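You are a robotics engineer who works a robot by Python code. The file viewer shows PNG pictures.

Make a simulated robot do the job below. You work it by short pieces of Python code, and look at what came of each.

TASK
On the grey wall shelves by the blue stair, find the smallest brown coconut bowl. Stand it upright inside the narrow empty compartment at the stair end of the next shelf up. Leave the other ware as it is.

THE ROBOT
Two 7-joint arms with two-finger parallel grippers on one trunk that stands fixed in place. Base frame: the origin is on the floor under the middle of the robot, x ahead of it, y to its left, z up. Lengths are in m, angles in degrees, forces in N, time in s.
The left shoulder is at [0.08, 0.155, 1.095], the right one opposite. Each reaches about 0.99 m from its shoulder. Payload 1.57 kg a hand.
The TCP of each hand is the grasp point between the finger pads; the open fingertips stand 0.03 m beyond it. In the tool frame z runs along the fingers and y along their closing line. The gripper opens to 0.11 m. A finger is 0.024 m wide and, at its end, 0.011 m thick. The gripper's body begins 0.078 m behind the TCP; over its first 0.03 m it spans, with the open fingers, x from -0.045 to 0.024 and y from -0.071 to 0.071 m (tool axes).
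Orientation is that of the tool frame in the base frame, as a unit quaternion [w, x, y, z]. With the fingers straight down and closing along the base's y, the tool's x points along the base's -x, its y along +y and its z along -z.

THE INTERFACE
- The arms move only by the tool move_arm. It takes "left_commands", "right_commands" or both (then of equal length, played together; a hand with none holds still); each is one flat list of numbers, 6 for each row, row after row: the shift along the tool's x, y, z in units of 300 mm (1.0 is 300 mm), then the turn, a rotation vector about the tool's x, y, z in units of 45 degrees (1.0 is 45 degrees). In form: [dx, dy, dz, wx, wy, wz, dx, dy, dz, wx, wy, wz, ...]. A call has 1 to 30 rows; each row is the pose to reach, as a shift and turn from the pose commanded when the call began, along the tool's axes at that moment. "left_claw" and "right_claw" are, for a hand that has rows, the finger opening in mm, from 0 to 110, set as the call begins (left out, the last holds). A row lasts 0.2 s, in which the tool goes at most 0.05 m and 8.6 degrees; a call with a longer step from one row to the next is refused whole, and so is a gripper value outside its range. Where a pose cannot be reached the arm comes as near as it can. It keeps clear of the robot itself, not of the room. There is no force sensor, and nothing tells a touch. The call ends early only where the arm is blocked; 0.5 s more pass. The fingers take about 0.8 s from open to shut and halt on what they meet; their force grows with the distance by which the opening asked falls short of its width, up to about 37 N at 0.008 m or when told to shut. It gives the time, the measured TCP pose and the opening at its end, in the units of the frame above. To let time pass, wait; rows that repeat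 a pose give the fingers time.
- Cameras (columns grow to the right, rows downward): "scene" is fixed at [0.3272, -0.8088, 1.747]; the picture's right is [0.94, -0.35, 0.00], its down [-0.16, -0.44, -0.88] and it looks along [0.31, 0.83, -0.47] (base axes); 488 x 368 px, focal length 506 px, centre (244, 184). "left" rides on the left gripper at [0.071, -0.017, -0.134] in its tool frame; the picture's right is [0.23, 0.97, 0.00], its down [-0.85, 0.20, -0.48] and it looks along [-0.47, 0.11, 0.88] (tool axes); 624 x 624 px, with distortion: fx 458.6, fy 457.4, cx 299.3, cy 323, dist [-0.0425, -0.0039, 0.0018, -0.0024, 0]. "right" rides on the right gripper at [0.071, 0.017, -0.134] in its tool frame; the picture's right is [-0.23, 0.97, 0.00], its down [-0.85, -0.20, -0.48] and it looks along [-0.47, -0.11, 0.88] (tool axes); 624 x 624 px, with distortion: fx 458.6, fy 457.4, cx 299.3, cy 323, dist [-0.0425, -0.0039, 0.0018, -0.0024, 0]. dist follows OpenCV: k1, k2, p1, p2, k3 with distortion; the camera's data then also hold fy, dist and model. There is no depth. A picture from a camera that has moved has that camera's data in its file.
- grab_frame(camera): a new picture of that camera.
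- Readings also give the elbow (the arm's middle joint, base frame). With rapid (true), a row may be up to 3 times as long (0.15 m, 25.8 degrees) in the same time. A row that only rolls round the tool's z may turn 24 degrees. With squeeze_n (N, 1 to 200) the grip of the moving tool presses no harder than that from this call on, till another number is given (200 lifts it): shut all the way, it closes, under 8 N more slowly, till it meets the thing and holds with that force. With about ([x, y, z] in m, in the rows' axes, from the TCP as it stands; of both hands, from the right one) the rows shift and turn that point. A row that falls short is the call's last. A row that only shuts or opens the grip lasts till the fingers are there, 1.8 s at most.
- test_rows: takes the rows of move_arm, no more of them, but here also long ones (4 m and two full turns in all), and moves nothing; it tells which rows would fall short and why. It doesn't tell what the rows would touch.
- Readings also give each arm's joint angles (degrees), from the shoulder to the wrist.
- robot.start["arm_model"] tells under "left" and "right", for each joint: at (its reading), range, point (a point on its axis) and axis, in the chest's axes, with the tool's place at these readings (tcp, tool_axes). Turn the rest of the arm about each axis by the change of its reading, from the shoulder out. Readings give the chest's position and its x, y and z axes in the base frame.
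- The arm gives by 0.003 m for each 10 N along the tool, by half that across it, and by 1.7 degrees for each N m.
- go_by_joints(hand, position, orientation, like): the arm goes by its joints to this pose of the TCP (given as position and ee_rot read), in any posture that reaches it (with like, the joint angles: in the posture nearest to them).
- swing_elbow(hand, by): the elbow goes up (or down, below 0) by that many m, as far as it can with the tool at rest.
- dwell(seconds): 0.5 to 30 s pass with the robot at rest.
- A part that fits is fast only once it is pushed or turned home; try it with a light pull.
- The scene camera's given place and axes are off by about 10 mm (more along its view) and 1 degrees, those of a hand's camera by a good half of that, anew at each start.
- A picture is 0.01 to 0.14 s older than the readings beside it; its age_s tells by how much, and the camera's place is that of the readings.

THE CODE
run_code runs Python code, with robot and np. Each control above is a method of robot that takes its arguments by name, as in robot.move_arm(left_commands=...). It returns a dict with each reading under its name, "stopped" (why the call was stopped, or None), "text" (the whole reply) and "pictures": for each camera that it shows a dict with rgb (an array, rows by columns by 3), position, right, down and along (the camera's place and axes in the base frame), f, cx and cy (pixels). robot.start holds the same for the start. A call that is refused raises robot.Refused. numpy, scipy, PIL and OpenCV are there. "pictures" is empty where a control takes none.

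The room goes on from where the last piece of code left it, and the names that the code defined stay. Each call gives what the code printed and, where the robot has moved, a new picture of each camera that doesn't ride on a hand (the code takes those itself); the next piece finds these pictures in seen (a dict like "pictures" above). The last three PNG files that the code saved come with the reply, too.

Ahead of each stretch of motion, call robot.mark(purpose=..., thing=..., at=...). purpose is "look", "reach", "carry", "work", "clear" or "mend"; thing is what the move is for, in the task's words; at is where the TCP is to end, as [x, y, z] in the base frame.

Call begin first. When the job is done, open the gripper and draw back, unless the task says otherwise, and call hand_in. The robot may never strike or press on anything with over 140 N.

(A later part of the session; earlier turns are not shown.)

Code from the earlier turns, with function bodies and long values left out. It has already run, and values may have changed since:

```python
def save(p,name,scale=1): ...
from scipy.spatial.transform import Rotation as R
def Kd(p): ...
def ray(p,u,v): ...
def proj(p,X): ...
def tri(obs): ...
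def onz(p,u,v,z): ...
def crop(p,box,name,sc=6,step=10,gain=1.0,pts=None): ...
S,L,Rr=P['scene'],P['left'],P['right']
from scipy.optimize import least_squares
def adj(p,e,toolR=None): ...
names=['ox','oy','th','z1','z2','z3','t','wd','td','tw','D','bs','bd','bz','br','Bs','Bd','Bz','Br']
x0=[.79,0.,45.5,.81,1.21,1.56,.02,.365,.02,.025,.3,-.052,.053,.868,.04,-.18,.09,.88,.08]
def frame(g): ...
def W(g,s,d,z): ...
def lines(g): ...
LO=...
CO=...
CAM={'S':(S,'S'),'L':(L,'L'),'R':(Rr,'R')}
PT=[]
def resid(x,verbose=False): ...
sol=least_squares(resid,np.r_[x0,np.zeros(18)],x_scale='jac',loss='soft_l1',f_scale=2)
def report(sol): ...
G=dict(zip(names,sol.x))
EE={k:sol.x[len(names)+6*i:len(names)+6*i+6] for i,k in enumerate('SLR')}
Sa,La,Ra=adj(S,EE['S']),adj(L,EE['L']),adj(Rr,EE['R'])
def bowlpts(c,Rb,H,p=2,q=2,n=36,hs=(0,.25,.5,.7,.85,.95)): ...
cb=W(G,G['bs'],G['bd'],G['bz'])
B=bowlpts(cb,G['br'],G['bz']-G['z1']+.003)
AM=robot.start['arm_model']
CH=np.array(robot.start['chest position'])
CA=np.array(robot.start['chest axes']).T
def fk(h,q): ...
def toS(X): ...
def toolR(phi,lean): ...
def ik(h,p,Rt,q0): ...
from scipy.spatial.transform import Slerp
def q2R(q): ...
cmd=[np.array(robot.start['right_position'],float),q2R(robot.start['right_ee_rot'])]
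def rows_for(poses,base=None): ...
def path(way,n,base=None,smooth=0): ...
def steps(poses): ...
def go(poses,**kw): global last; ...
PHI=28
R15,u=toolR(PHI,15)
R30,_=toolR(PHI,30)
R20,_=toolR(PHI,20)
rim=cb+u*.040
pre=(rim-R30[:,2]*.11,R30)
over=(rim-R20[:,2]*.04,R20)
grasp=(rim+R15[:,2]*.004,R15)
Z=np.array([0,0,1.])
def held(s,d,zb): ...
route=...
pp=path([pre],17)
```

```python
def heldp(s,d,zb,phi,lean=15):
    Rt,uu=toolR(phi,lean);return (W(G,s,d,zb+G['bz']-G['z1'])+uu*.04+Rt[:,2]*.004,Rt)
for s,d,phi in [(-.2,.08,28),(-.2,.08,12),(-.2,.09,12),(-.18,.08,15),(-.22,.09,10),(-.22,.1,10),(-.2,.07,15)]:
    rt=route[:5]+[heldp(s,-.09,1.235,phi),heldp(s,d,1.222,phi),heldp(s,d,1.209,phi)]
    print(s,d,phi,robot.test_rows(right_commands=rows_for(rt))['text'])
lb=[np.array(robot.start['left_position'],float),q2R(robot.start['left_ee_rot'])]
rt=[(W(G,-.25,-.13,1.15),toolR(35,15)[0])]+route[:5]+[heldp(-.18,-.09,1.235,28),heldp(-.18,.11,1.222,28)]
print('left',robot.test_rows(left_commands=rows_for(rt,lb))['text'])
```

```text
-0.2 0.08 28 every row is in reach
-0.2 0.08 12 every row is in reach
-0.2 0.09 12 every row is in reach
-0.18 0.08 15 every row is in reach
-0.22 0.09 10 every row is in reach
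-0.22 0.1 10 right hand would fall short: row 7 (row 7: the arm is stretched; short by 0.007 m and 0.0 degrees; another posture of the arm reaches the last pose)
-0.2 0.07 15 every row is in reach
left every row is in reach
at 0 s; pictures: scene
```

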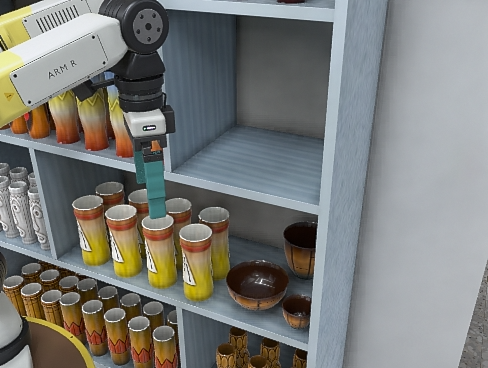

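```python
THING='smallest brown coconut bowl'
robot.mark(purpose='reach',thing=THING,at=[float(v) for v in grasp[0]])
go(pp,right_claw=40)
def snap(tag):
    d={}
    for c in ['right','scene']:
        r=robot.grab_frame(camera=c);d[c]=r['pictures'][c]
    d['p']=np.array(r['right_position']);d['R']=q2R(r['right_ee_rot']);d['w']=r['right_gripper_width']
    SN[tag]=d;save(d['right'],'r_'+tag+'.png',1.6);save(d['scene'],'s_'+tag+'.png',2.5);return d
SN={}
d1=snap('pre')
```

```text
t: 3.9
left_position: [0.4501, 0.2465, 1.3743]
left_ee_rot: [0.0, 0.0, 1.0, -0.001]
left_gripper_width: 0.11
left_joint angles: [-2.8, 1.0, -3.9, 71.8, -9.5, 106.8, -3.9]
left_elbow: [0.1245, 0.2188, 1.481]
right_position: [0.695, 0.0482, 0.971]
right_ee_rot: [0.153, 0.574, 0.777, 0.208]
right_gripper_width: 0.0396
right_joint angles: [-31.1, 37.6, -15.5, 101.0, -0.4, 15.2, 91.9]
right_elbow: [0.3132, -0.0727, 1.3979]
right joints allow a turn about the tool's z of: [140.0, -320.0]
chest position: [0.0829, 0.0011, 1.0949]
chest axes: [[1.0, 0.0, -0.0029], [0.0, 1.0, -0.0008], [0.0029, 0.0008, 1.0]]
stopped None err mm [-0.7  0.8  1.9]
Traceback (most recent call last):
  File "code8", line 12, in <module>
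    d1=snap('pre')
  File "code8", line 9, in snap
    d['p']=np.array(r['right_position']);d['R']=q2R(r['right_ee_rot']);d['w']=r['right_gripper_width']
                    ~^^^^^^^^^^^^^^^^^^
KeyError: 'right_position'
at 4 s; pictures: scene
```

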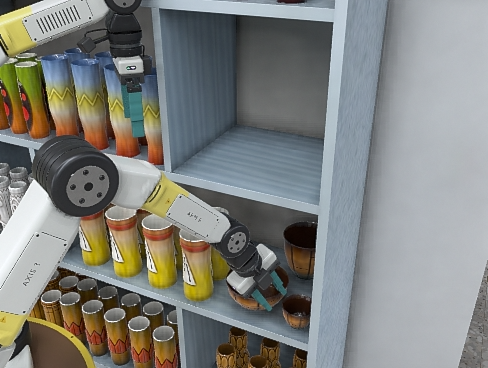

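```python
def snap(tag):
    d={}
    for c in ['right','scene','left']:
        r=robot.grab_frame(camera=c);d[c]=r['pictures'][c]
    d['p']=np.array(last['right_position']);d['R']=q2R(last['right_ee_rot']);d['w']=last['right_gripper_width']
    SN[tag]=d;save(d['right'],'r_'+tag+'.png',1.6);return d
d1=snap('pre')
print({k:v for k,v in d1['right'].items() if k!='rgb'})
crop(d1['right'],(200,150,560,440),'a.png',4,20,gain=1.4,pts=proj(adj(d1['right'],EE['R']),bowlpts(cb,G['br'],.06,hs=(0,))))
crop(d1['scene'],(200,200,340,350),'b.png',7,10,gain=1.3,pts=proj(Sa,[d1['p']+d1['R']@np.array([a,b,.03]) for a in(-.01,.01) for b in (-.02,.02)]))
```

```text
{'position': array([0.6256, 0.0993, 1.0951]), 'right': array([0.8732, 0.0322, 0.4863]), 'down': array([-0.1426, -0.9373,  0.3181]), 'along': array([ 0.466 , -0.3471, -0.8139]), 'f': 458.6, 'cx': 299.3, 'cy': 323.0, 'fy': 457.4, 'dist': array([-0.0425, -0.0039,  0.0018, -0.0024,  0.    ]), 'model': 'radial', 'age_s': 0.044}
at 4 s; pictures: r_pre.png, a.png, b.png
```

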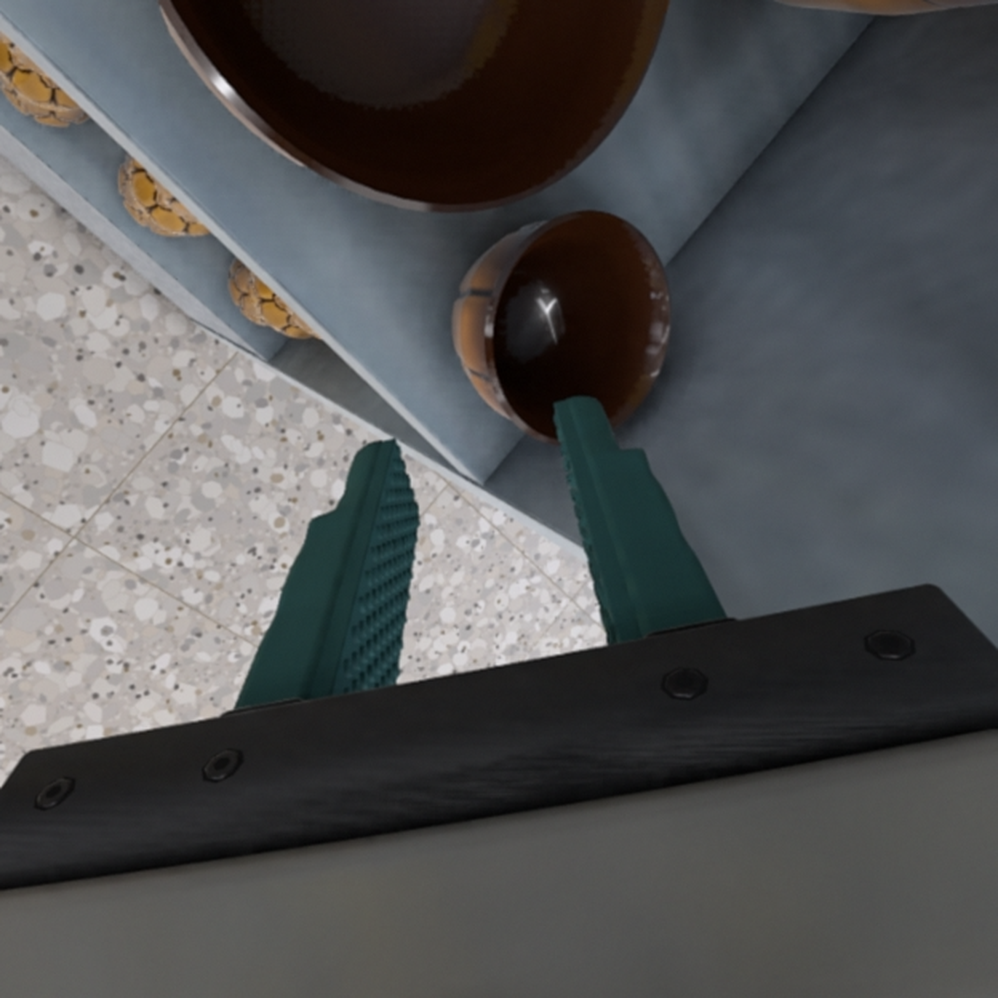

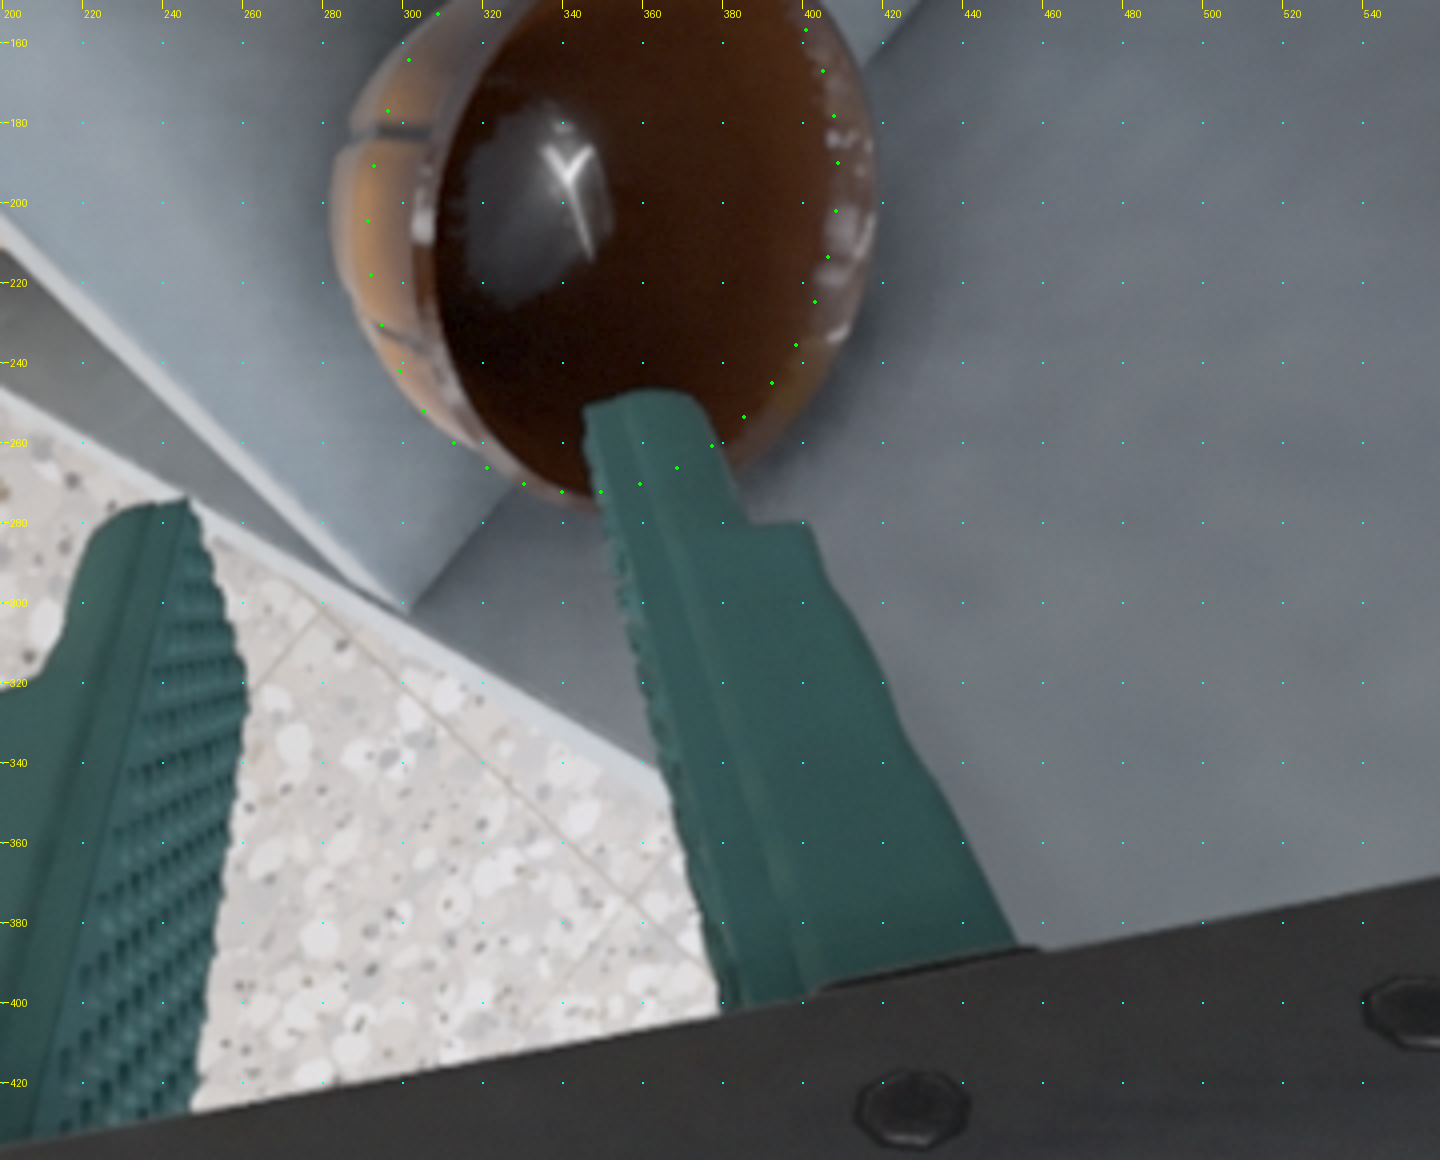

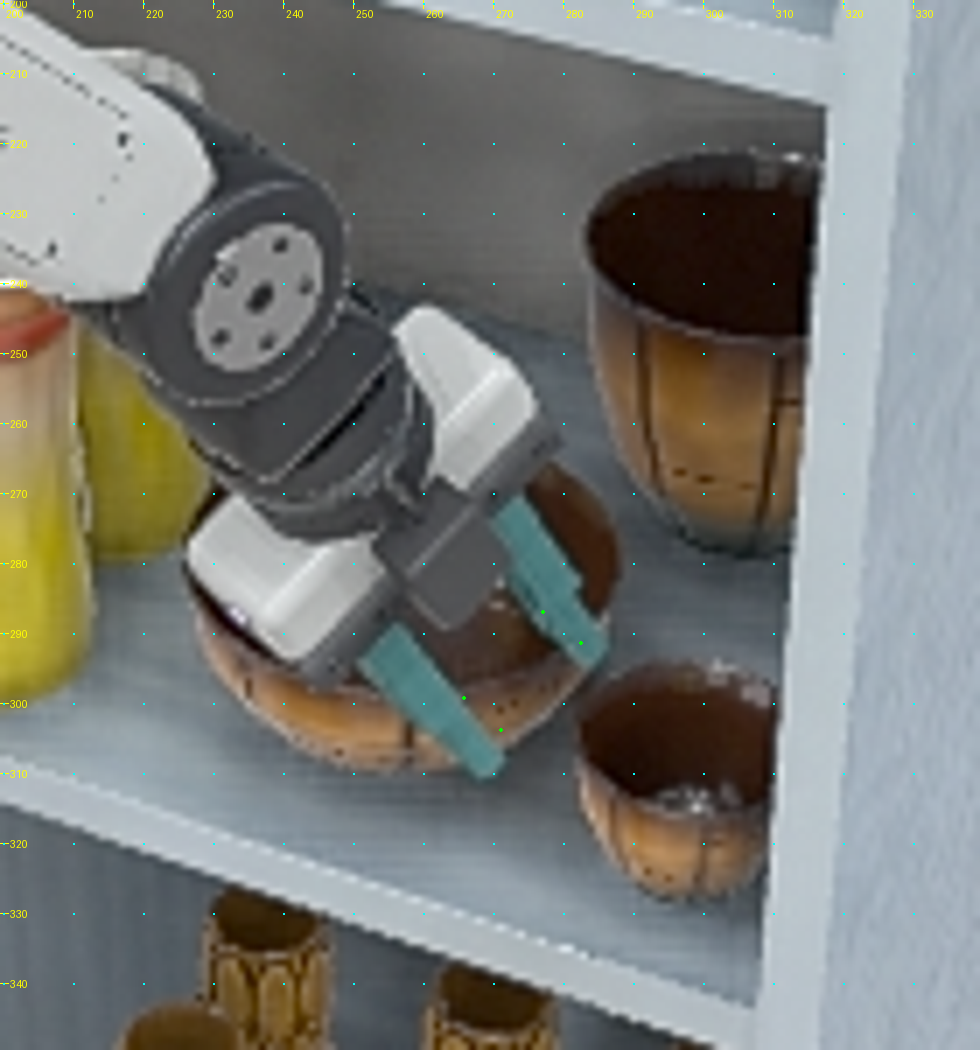

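```python
crop(d1['right'],(270,115,430,290),'a.png',7,10,gain=1.6)
crop(d1['right'],(0,0,624,360),'b.png',2,20,gain=1.5)
crop(d1['scene'],(245,265,295,318),'c.png',16,5,gain=1.1)
```

```text
at 4 s; pictures: a.png, b.png, c.png
```

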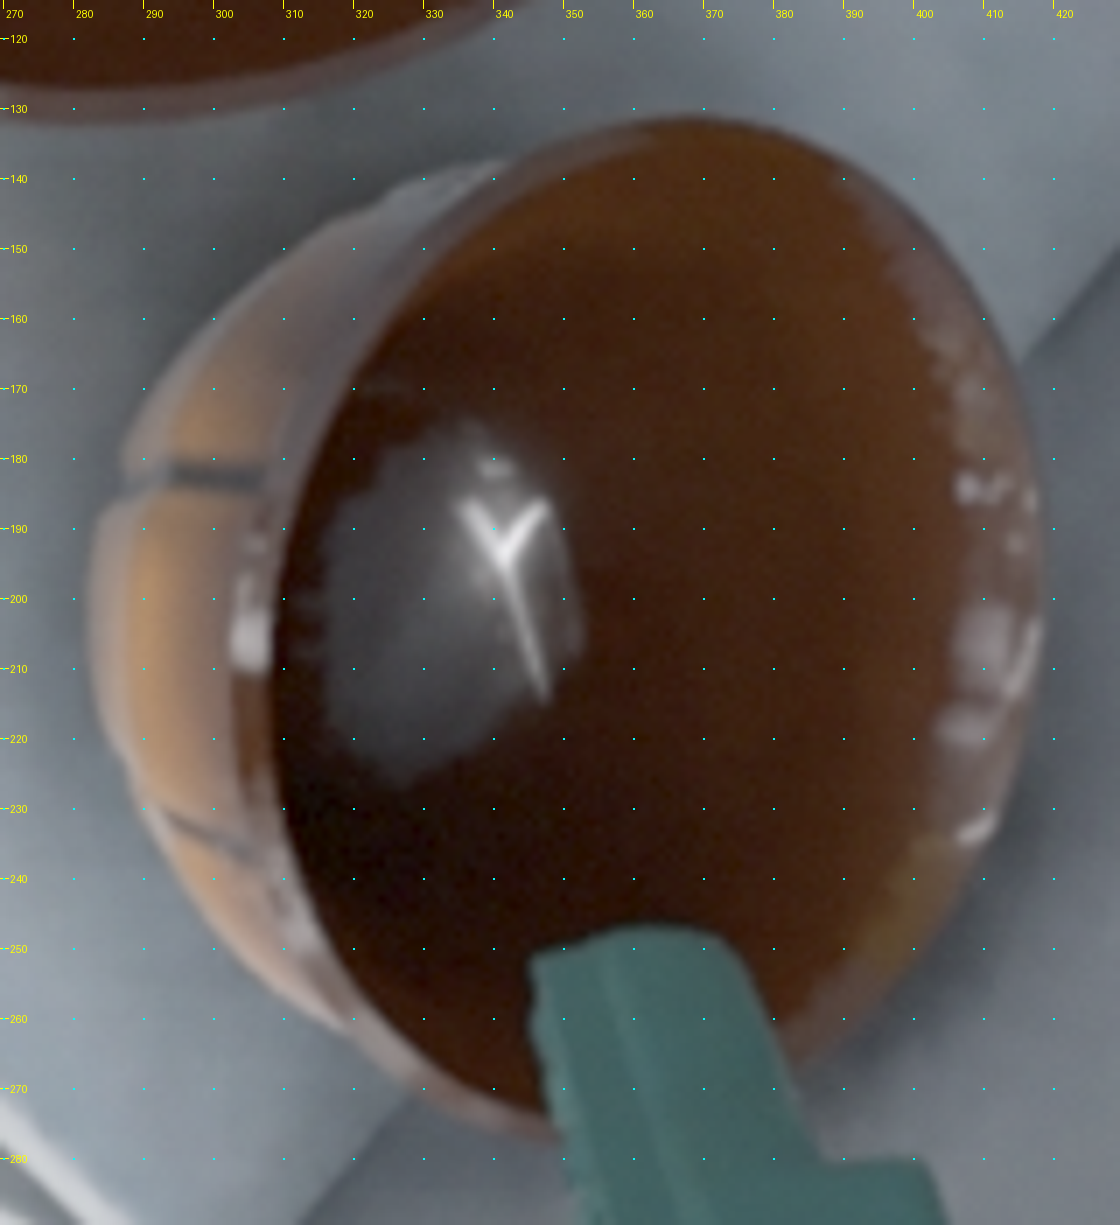

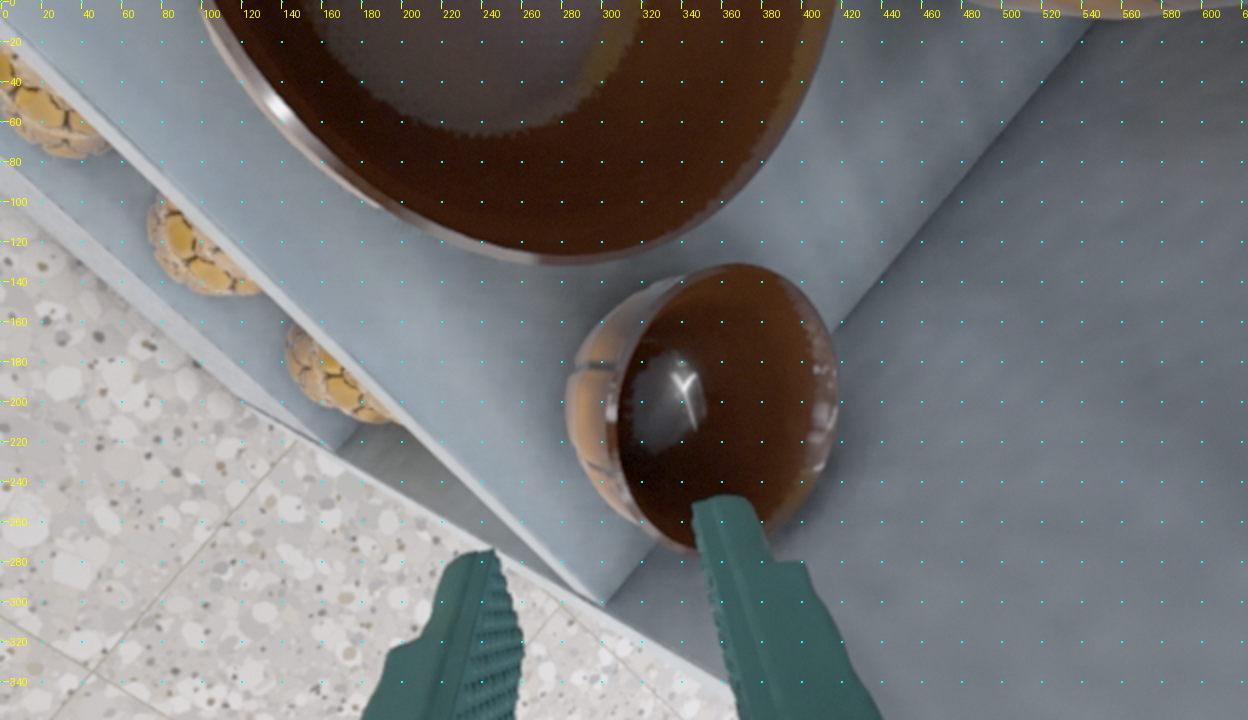

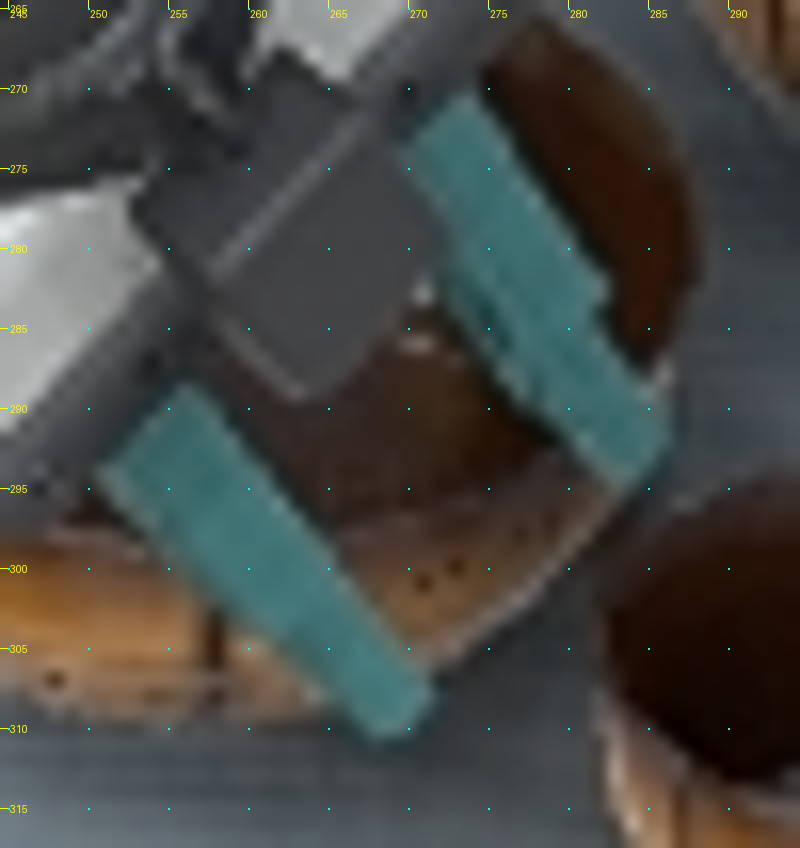

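```python
CAM['R1']=(d1['right'],'R')
LO['R1']=dict(l_top=[(301.5,302),(200,201.5),(5,8)],l_bot=[(200,210.5),(0,20),(130,145)],w_floor=[(302,302),(326,274),(417,164),(545,12)],w_in=[(302,302),(364,342),(167,225)])
CO['R1']=dict(b=[(368,131),(390,137.5),(405,150.5),(415,168),(418.7,195),(415,222),(402,249),(387,265),(348,277.3),(335,274),(319,261.5),(306,235),(302.5,210),(307,183),(318,162),(335,142.5),(350,134)],
  B=[(280,132),(320,127),(350,114),(385,81),(410,30),(230,123),(190,105),(135,58),(101,5)])
def tp(d,x,y,z):return d['p']+d['R']@np.array([x,y,z])
d0=dict(p=np.array(robot.start['right_position']),R=q2R(robot.start['right_ee_rot']))
xt=.006
PT[:]=[('S',tp(d1,-xt,-.0198,.03),np.array([271.8,308.]),1.2),('S',tp(d1,-xt,.0198,.03),np.array([283.5,295.3]),1.2),
 ('S',tp(d0,0,-.063,.03),np.array([157.5,217.5]),1.5),
 ('R1',tp(d1,xt,-.0198,.03),np.array([246.5,273.5]),3),('R1',tp(d1,xt,.0198,.03),np.array([345,251.]),3),
 ('R',tp(d0,xt,-.055,.03),np.array([165.3,293]),3),('R',tp(d0,xt,.055,.03),np.array([434,233.5]),3)]
sol=least_squares(resid,sol.x,x_scale='jac',loss='soft_l1',f_scale=2)
resid(sol.x,True);report(sol)
G=dict(zip(names,sol.x));cb=W(G,G['bs'],G['bd'],G['bz']);print(cb)
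EE={k:sol.x[len(names)+6*i:len(names)+6*i+6] for i,k in enumerate('SLR')};Sa=adj(S,EE['S'])
crop(d1['right'],(270,115,430,290),'a.png',7,10,gain=1.6,pts=proj(adj(d1['right'],EE['R']),bowlpts(cb,G['br'],G['bz']-G['z1']+.004,n=60)))
```

```text
S u_top [ 0.3  0.7 -0.2]
S u_bot [-0.7 -0.1 -0.7]
S l_top [ 0.5 -0.1  0.   0.4]
S l_bot [ 0.1 -0.3]
S w_in [ 0.1  0.3 -0.3]
S w_out [-0.7  0.1  0.8]
S d_r [-0.7]
S d_back [-0.4  0.6]
S t_bot [ 0. -0.]
S u_back [0.4 0.1]
S d_floor [-0.1  0. ]
S l_back [ 0.  -0.2]
S b [ 0.2  1.1 -0.   0.2  0.3  0.7]
S B [-0.2  0.4 -0.3 -0.3  0.1  1.1  0.2]
S pt [-1.6 -1.2]
S pt [-1.9 -0.8]
S pt [0.2 0.1]
L u_top [-0.3 -0.5 -0.2]
L u_bot [0.3 0.4 0.4]
L d_r [-0.1  0.2]
L d_l [ 0.4 -0.2]
L l_top [0.7 0.3]
L w_floor [0.6 0.9]
L b [-0.2 -0.5 -0.1  0.2 -1.1 -1.   0.6]
L B [0.9 0.1 0.5 1.4 0.3]
R l_top [-0.4  0.  -0. ]
R l_bot [-0.7 -0.3 -0.3]
R w_in [-0.1  0.3  0.3]
R w_floor [0.4 0. ]
R b [-0.   0.4 -0.4  0.1 -0.1 -0.5]
R B [-0.9 -0.1 -0.9  1.8]
R pt [12.2  0.8]
R pt [1.4 3.7]
R1 l_top [-0.4 -1.1 -3.3]
R1 l_bot [0.1 0.7 1.3]
R1 w_floor [-0.2  0.2 -0.9 -0.7]
R1 w_in [-0.8  2.8 -0.1]
R1 b [-0.1  0.2 -0.1 -0.6  0.4  0.3  0.4  0.4 -0.2 -0.7 -0.3  0.7  0.1 -0.1
  0.7 -0.1 -0.3]
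R1 B [ 1.1 -0.1 -1.4 -1.3  0.6  0.8 -1.  -1.8  1.3]
R1 pt [ 0.9 -0.5]
R1 pt [-3.5  1.4]
ox 0.7773 +- 0.0013
oy -0.002 +- 0.0008
th 44.9798 +- 0.1591
z1 0.8315 +- 0.0022
z2 1.2197 +- 0.0018
z3 1.5842 +- 0.0029
t 0.0237 +- 0.0008
wd 0.3572 +- 0.0018
td 0.0182 +- 0.0005
tw 0.0226 +- 0.0013
D 0.3439 +- 0.0028
bs -0.0482 +- 0.0009
bd 0.0569 +- 0.0007
bz 0.89 +- 0.0021
br 0.0414 +- 0.0003
Bs -0.1779 +- 0.0009
Bd 0.0963 +- 0.0009
Bz 0.9003 +- 0.0022
Br 0.0823 +- 0.0005
[[ 1.000e-04 -7.000e-04  1.060e-02  1.256e-01 -6.514e-01 -2.127e-01]
 [-4.200e-03  4.800e-03  1.000e-04 -3.003e-01 -3.204e-01  3.020e-02]
 [-5.000e-04  2.900e-03 -1.300e-02 -2.360e-01 -4.590e-02  1.294e-01]]
[0.78347691 0.07236749 0.89002507]
at 4 s; pictures: a.png
```

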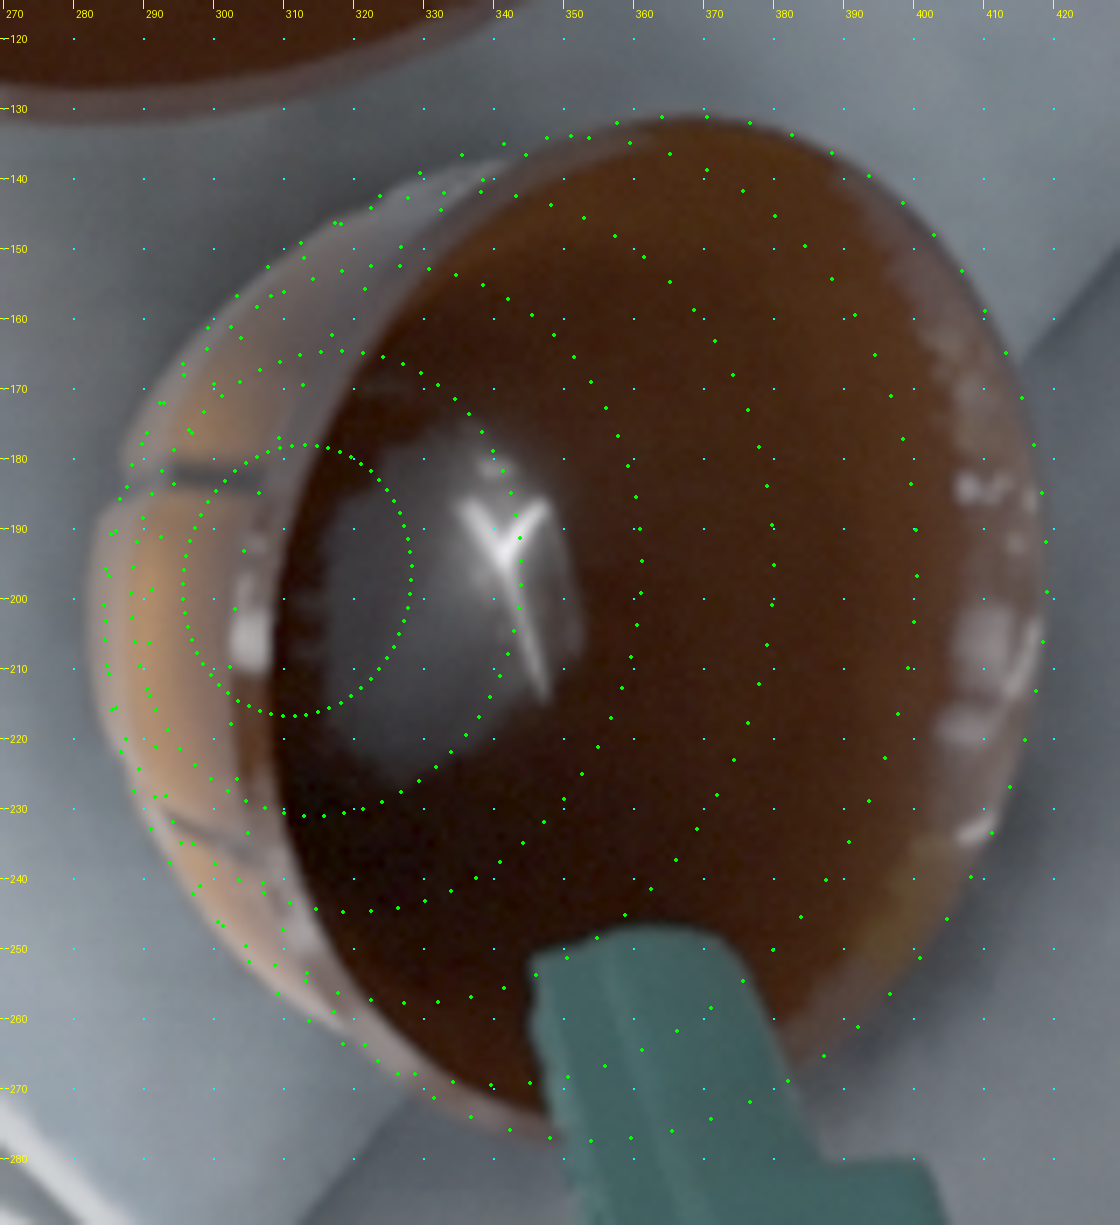

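```python
crop(Rr,(140,275,200,345),'a.png',10,5,gain=1.5);crop(Rr,(420,215,480,285),'b.png',10,5,gain=1.5)
LO['R1']['l_top']=[(301.5,302),(200,201.5)];LO['R1']['w_in']=[(302,302),(167,225)]
for i in range(3,7):PT[i]=PT[i][:3]+(1.2,)
sol=least_squares(resid,sol.x,x_scale='jac')
resid(sol.x,True);report(sol)
G=dict(zip(names,sol.x));cb=W(G,G['bs'],G['bd'],G['bz']);print(cb)
```

```text
S u_top [ 0.2  0.6 -0.3]
S u_bot [-0.7 -0.1 -0.7]
S l_top [ 0.7 -0.  -0.   0.4]
S l_bot [ 0.3 -0.2]
S w_in [-0.1  0.3 -0.2]
S w_out [-0.8  0.2  0.9]
S d_r [-0.9]
S d_back [-0.3  0.7]
S t_bot [ 0.1 -0.1]
S u_back [0.5 0.2]
S d_floor [-0.2  0.2]
S l_back [ 0.1 -0.2]
S b [ 0.1  1.  -0.2  0.3  0.3  0.7]
S B [-0.6  0.5 -0.4 -0.1  0.1  1.3 -0.1]
S pt [-2.7 -2. ]
S pt [-3.  -1.7]
S pt [-0.7 -0.4]
L u_top [-0.2 -0.6 -0.2]
L u_bot [0.4 0.4 0.4]
L d_r [-0.1  0.2]
L d_l [ 0.4 -0.2]
L l_top [0.8 0.4]
L w_floor [0.8 1.1]
L b [-0.3 -0.4 -0.2 -0.2 -1.4 -1.   0.7]
L B [ 1.  -0.   0.6  1.5 -0.1]
R l_top [-0.3 -0.  -0.3]
R l_bot [-0.5 -0.4 -0.6]
R w_in [-0.1  0.3  0.3]
R w_floor [0.3 0.2]
R b [ 0.   0.3 -0.7  0.  -0.3 -0.5]
R B [-1.1 -0.3 -1.   1.8]
R pt [6.7 1.1]
R pt [3.  1.3]
R1 l_top [-0.1 -1.2]
R1 l_bot [0.1 0.2 1.1]
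R1 w_floor [-0.3  0.1 -0.7 -0.2]
R1 w_in [-0.5 -0.2]
R1 b [-0.   0.3 -0.1 -0.6  0.4  0.4  0.5  0.4 -0.2 -0.7 -0.3  0.6  0.1 -0.1
  0.7 -0.  -0.2]
R1 B [ 1.  -0.1 -1.4 -1.2  0.9  0.7 -1.  -1.5  1.7]
R1 pt [-2.9 -1.1]
R1 pt [-4.8 -0.1]
ox 0.7797 +- 0.0008
oy -0.0031 +- 0.0006
th 44.8876 +- 0.1291
z1 0.8291 +- 0.0016
z2 1.2178 +- 0.0015
z3 1.583 +- 0.0027
t 0.0236 +- 0.0008
wd 0.3569 +- 0.0016
td 0.0182 +- 0.0005
tw 0.0225 +- 0.0012
D 0.3438 +- 0.0026
bs -0.0479 +- 0.0008
bd 0.0565 +- 0.0006
bz 0.8874 +- 0.0016
br 0.0411 +- 0.0003
Bs -0.177 +- 0.0008
Bd 0.0962 +- 0.0008
Bz 0.8974 +- 0.0016
Br 0.0822 +- 0.0004
[[-0.0007 -0.0011  0.0103  0.0251 -0.4731 -0.136 ]
 [-0.0055  0.0065  0.0029 -0.2656 -0.3668  0.1412]
 [ 0.0007  0.0024 -0.0078 -0.3002 -0.1367  0.3285]]
[0.78586743 0.07072667 0.88744587]
at 4 s; pictures: a.png, b.png
```

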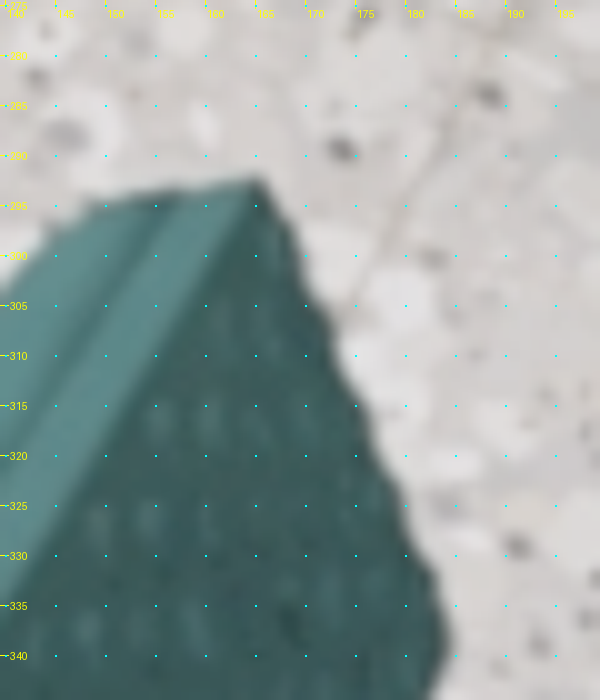

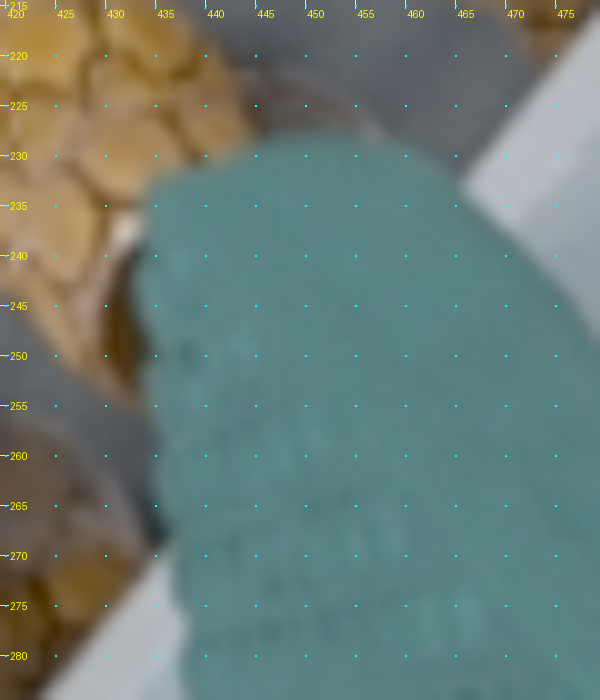

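```python
def camM(p):
    M=np.stack([p['right'],p['down'],p['along']],1);U,_,V=np.linalg.svd(M);return U@V
Mct=d0['R'].T@camM(Rr);pct=d0['R'].T@(Rr['position']-d0['p']);print(Mct.round(4),pct.round(4))
def toolpose(p):
    Rt=camM(p)@Mct.T;return p['position']-Rt@pct,Rt
p1,R1=toolpose(d1['right']);print(p1,d1['p'],cmd[0],np.degrees(R.from_matrix(d1['R'].T@R1).as_rotvec()),np.degrees(R.from_matrix(cmd[1].T@R1).as_rotvec()))
print(robot.grab_frame(camera='right')['text'])
d1['p'],d1['R']=p1,R1
PT[:]=[('S',tp(d1,-xt,-.0198,.03),np.array([271.8,308.]),1.2),('S',tp(d1,-xt,.0198,.03),np.array([283.5,295.3]),1.2),
 ('S',tp(d0,0,-.063,.03),np.array([157.5,217.5]),1.5),
 ('R1',tp(d1,xt,-.0198,.03),np.array([246.5,273.5]),1.5),('R1',tp(d1,xt,.0198,.03),np.array([345,251.]),1.5),
 ('R',tp(d0,xt,-.055,.03),np.array([165.3,292]),1.5),('R',tp(d0,xt,.055,.03),np.array([433.7,232.5]),1.5)]
sol=least_squares(resid,sol.x,x_scale='jac')
resid(sol.x,True);report(sol)
G=dict(zip(names,sol.x));cb=W(G,G['bs'],G['bd'],G['bz']);print(cb)
```

```text
[[-2.278e-01 -8.561e-01 -4.640e-01]
 [ 9.737e-01 -2.001e-01 -1.089e-01]
 [ 4.000e-04 -4.766e-01  8.791e-01]] [ 0.0711  0.0144 -0.1349]
[0.69899316 0.0467217  0.97136825] [0.695  0.0482 0.971 ] [0.69573361 0.04740782 0.96914358] [ 0.03174999 -0.35469154 -0.1324318 ] [ 0.10171887 -0.23907303 -0.21586973]
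taken
S u_top [ 0.2  0.6 -0.2]
S u_bot [-0.7 -0.1 -0.7]
S l_top [ 0.6 -0.1 -0.   0.4]
S l_bot [ 0.3 -0.2]
S w_in [-0.   0.4 -0. ]
S w_out [-0.8  0.2  1. ]
S d_r [-0.8]
S d_back [-0.3  0.7]
S t_bot [ 0.1 -0.1]
S u_back [0.4 0.1]
S d_floor [-0.2  0.1]
S l_back [ 0.1 -0.1]
S b [ 0.2  1.  -0.2  0.3  0.3  0.7]
S B [-0.5  0.5 -0.5 -0.1  0.1  1.3 -0.1]
S pt [-1.6 -1.9]
S pt [-1.9 -1.7]
S pt [-1.3 -0.3]
L u_top [-0.3 -0.5 -0.2]
L u_bot [0.4 0.4 0.5]
L d_r [-0.1  0.2]
L d_l [ 0.4 -0.2]
L l_top [0.7 0.3]
L w_floor [0.8 1.1]
L b [-0.3 -0.4 -0.3 -0.2 -1.4 -1.   0.7]
L B [ 1.  -0.1  0.5  1.5 -0.1]
R l_top [-0.3 -0.1 -0.4]
R l_bot [-0.6 -0.4 -0.6]
R w_in [-0.1  0.   0.6]
R w_floor [0.3 0.3]
R b [ 0.2  0.2 -0.7  0.1 -0.2 -0.5]
R B [-0.9 -0.3 -1.1  1.9]
R pt [2.7 0.5]
R pt [-1.2 -0.1]
R1 l_top [ 0.  -1.2]
R1 l_bot [0.2 0.1 1.1]
R1 w_floor [-0.4  0.1 -0.8 -0.3]
R1 w_in [-0.4  0. ]
R1 b [-0.1  0.2 -0.1 -0.6  0.5  0.5  0.6  0.4 -0.3 -0.8 -0.4  0.6  0.1 -0.1
  0.8 -0.  -0.2]
R1 B [ 1.  -0.1 -1.4 -1.3  0.8  0.8 -0.9 -1.5  1.6]
R1 pt [2.4 0.4]
R1 pt [-0.7  1.1]
ox 0.7809 +- 0.0009
oy -0.0039 +- 0.0006
th 44.7293 +- 0.132
z1 0.8298 +- 0.0016
z2 1.2182 +- 0.0015
z3 1.5834 +- 0.0027
t 0.0235 +- 0.0008
wd 0.3569 +- 0.0016
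td 0.0182 +- 0.0005
tw 0.0228 +- 0.0012
D 0.3442 +- 0.0026
bs -0.0478 +- 0.0008
bd 0.0566 +- 0.0006
bz 0.8881 +- 0.0016
br 0.0411 +- 0.0003
Bs -0.1767 +- 0.0008
Bd 0.0966 +- 0.0008
Bz 0.8978 +- 0.0016
Br 0.0823 +- 0.0004
[[-0.0019 -0.0006  0.01    0.0683 -0.3166 -0.0874]
 [-0.0057  0.0081  0.003  -0.2971 -0.434   0.2655]
 [ 0.003   0.0031 -0.0077 -0.3405 -0.3272  0.4555]]
[0.78743101 0.06980673 0.88808558]
at 4 s; pictures: none, as the robot has not moved
```

```python
def nomcam(p,pose):
    q=dict(p);q['position']=pose[0]+pose[1]@np.array([.071,.017,-.134]);q['right'],q['down'],q['along']=(pose[1]@Mct).T;return q
d1['p'],d1['R']=cmd[0].copy(),cmd[1].copy()
CAM['R']=(nomcam(Rr,(d0['p'],d0['R'])),'R');CAM['R1']=(nomcam(d1['right'],cmd),'R')
PT[:]=[('S',tp(d1,-xt,-.0198,.03),np.array([271.8,308.]),1.2),('S',tp(d1,-xt,.0198,.03),np.array([283.5,295.3]),1.2),
 ('S',tp(d0,0,-.063,.03),np.array([157.5,217.5]),1.5),
 ('R1',tp(d1,xt,-.0198,.03),np.array([246.5,273.5]),1.5),('R1',tp(d1,xt,.0198,.03),np.array([345,251.]),1.5),
 ('R',tp(d0,xt,-.055,.03),np.array([165.3,292]),1.5),('R',tp(d0,xt,.055,.03),np.array([433.7,232.5]),1.5)]
sol=least_squares(resid,sol.x,x_scale='jac')
print(sol.cost);report(sol)
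G=dict(zip(names,sol.x));cb=W(G,G['bs'],G['bd'],G['bz']);print(cb)
EE={k:sol.x[len(names)+6*i:len(names)+6*i+6] for i,k in enumerate('SLR')};Sa=adj(S,EE['S'])
R15,u=toolR(PHI,15);R21,_=toolR(PHI,21)
rim=cb+u*.0395
over=(rim-R21[:,2]*.04,R21);grasp=(rim+R15[:,2]*.003,R15)
q=np.array(last['right_joint angles'])
for nm,(p,Rt) in [('over',over),('grasp',grasp)]:
    q,e=ik('right',p,Rt,q);_,_,pts,ax=fk('right',q)
    a=ax[5];e1=np.cross(a,Z);e1/=np.linalg.norm(e1);e2=np.cross(a,e1)
    cyl=np.array([pts[5]+a*l+.04*(np.cos(t)*e1+np.sin(t)*e2) for l in np.linspace(-.05,.05,11) for t in np.linspace(0,6.28,40)])
    cs=toS(cyl);dist=np.hypot(np.minimum(cs[:,1],0),np.maximum(G['z2']-G['t']-cs[:,2],0))
    print(nm,p.round(4),q.round(0),'wrist',toS(pts[5]).round(3),'clear upper board',dist.min().round(3))
    body=np.array([p+Rt@np.array([x,y,z]) for x in(-.045,.024) for y in(-.071,.071) for z in(-.078,-.108)]);print(' body max s',toS(body)[:,0].max().round(3),'tips z',[(p+Rt@np.array([0,y,.03]))[2].round(3) for y in(-.031,.02)])
```

```text
67.76884210989228
ox 0.7786 +- 0.0009
oy -0.0022 +- 0.0006
th 45.0273 +- 0.1321
z1 0.8263 +- 0.0017
z2 1.2163 +- 0.0015
z3 1.582 +- 0.0027
t 0.0236 +- 0.0008
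wd 0.3566 +- 0.0016
td 0.0181 +- 0.0005
tw 0.0229 +- 0.0012
D 0.3437 +- 0.0026
bs -0.0479 +- 0.0008
bd 0.0563 +- 0.0006
bz 0.8854 +- 0.0016
br 0.0411 +- 0.0003
Bs -0.1768 +- 0.0008
Bd 0.0962 +- 0.0008
Bz 0.8953 +- 0.0016
Br 0.0823 +- 0.0004
[[ 2.000e-04 -1.900e-03  1.010e-02 -7.960e-02 -5.892e-01 -1.842e-01]
 [-5.600e-03  4.900e-03  3.600e-03 -1.936e-01 -2.737e-01  2.660e-02]
 [ 7.000e-04  4.500e-03 -7.700e-03 -1.206e-01 -3.029e-01  5.160e-02]]
[0.78447869 0.07143518 0.88536139]
over [0.733  0.0557 0.9227] [-27.  49. -13.  84.   1.  29.  90.] wrist [-0.114 -0.068  1.15 ] clear upper board 0.025
 body max s -0.015 tips z [np.float64(0.884), np.float64(0.902)]
grasp [0.7475 0.0601 0.8825] [-25.  57. -12.  74.   2.  38.  90.] wrist [-0.096 -0.033  1.117] clear upper board 0.036
 body max s -0.004 tips z [np.float64(0.845), np.float64(0.859)]
at 4 s; pictures: none, as the robot has not moved
```

```python
robot.mark(purpose='reach',thing=THING,at=[float(v) for v in grasp[0]])
pp=path([over,grasp],9,smooth=.015);print(steps(pp))
go(pp)
d2=snap('grasp');d2['p'],d2['R']=cmd[0].copy(),cmd[1].copy()
c2=adj(nomcam(d2['right'],cmd),EE['R'])
crop(d2['right'],(180,150,540,480),'a.png',4,20,gain=1.6,pts=proj(c2,bowlpts(cb,G['br'],.06,hs=(0,))))
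crop(d2['scene'],(220,200,340,350),'b.png',7,10,gain=1.3)
```

```text
(np.float64(0.016134533951904187), np.float64(2.4390268866917477))
t: 6.8
left_position: [0.4502, 0.2465, 1.3743]
left_ee_rot: [0.0, 0.0, 1.0, -0.001]
left_gripper_width: 0.11
left_joint angles: [-2.8, 0.9, -3.9, 71.8, -9.5, 106.8, -3.9]
left_elbow: [0.1245, 0.2188, 1.481]
right_position: [0.7456, 0.0578, 0.8848]
right_ee_rot: [0.077, 0.59, 0.797, 0.105]
right_gripper_width: 0.0396
right_joint angles: [-25.0, 55.7, -12.1, 75.4, 1.9, 37.1, 89.5]
right_elbow: [0.3971, -0.047, 1.3055]
right joints allow a turn about the tool's z of: [110.0, -300.0]
chest position: [0.0832, 0.001, 1.0949]
chest axes: [[1.0, 0.0, -0.0032], [0.0, 1.0, -0.0008], [0.0032, 0.0008, 1.0]]
stopped None err mm [-1.9 -2.3  2.3]
at 7 s; pictures: scene, r_grasp.png, a.png, b.png
```

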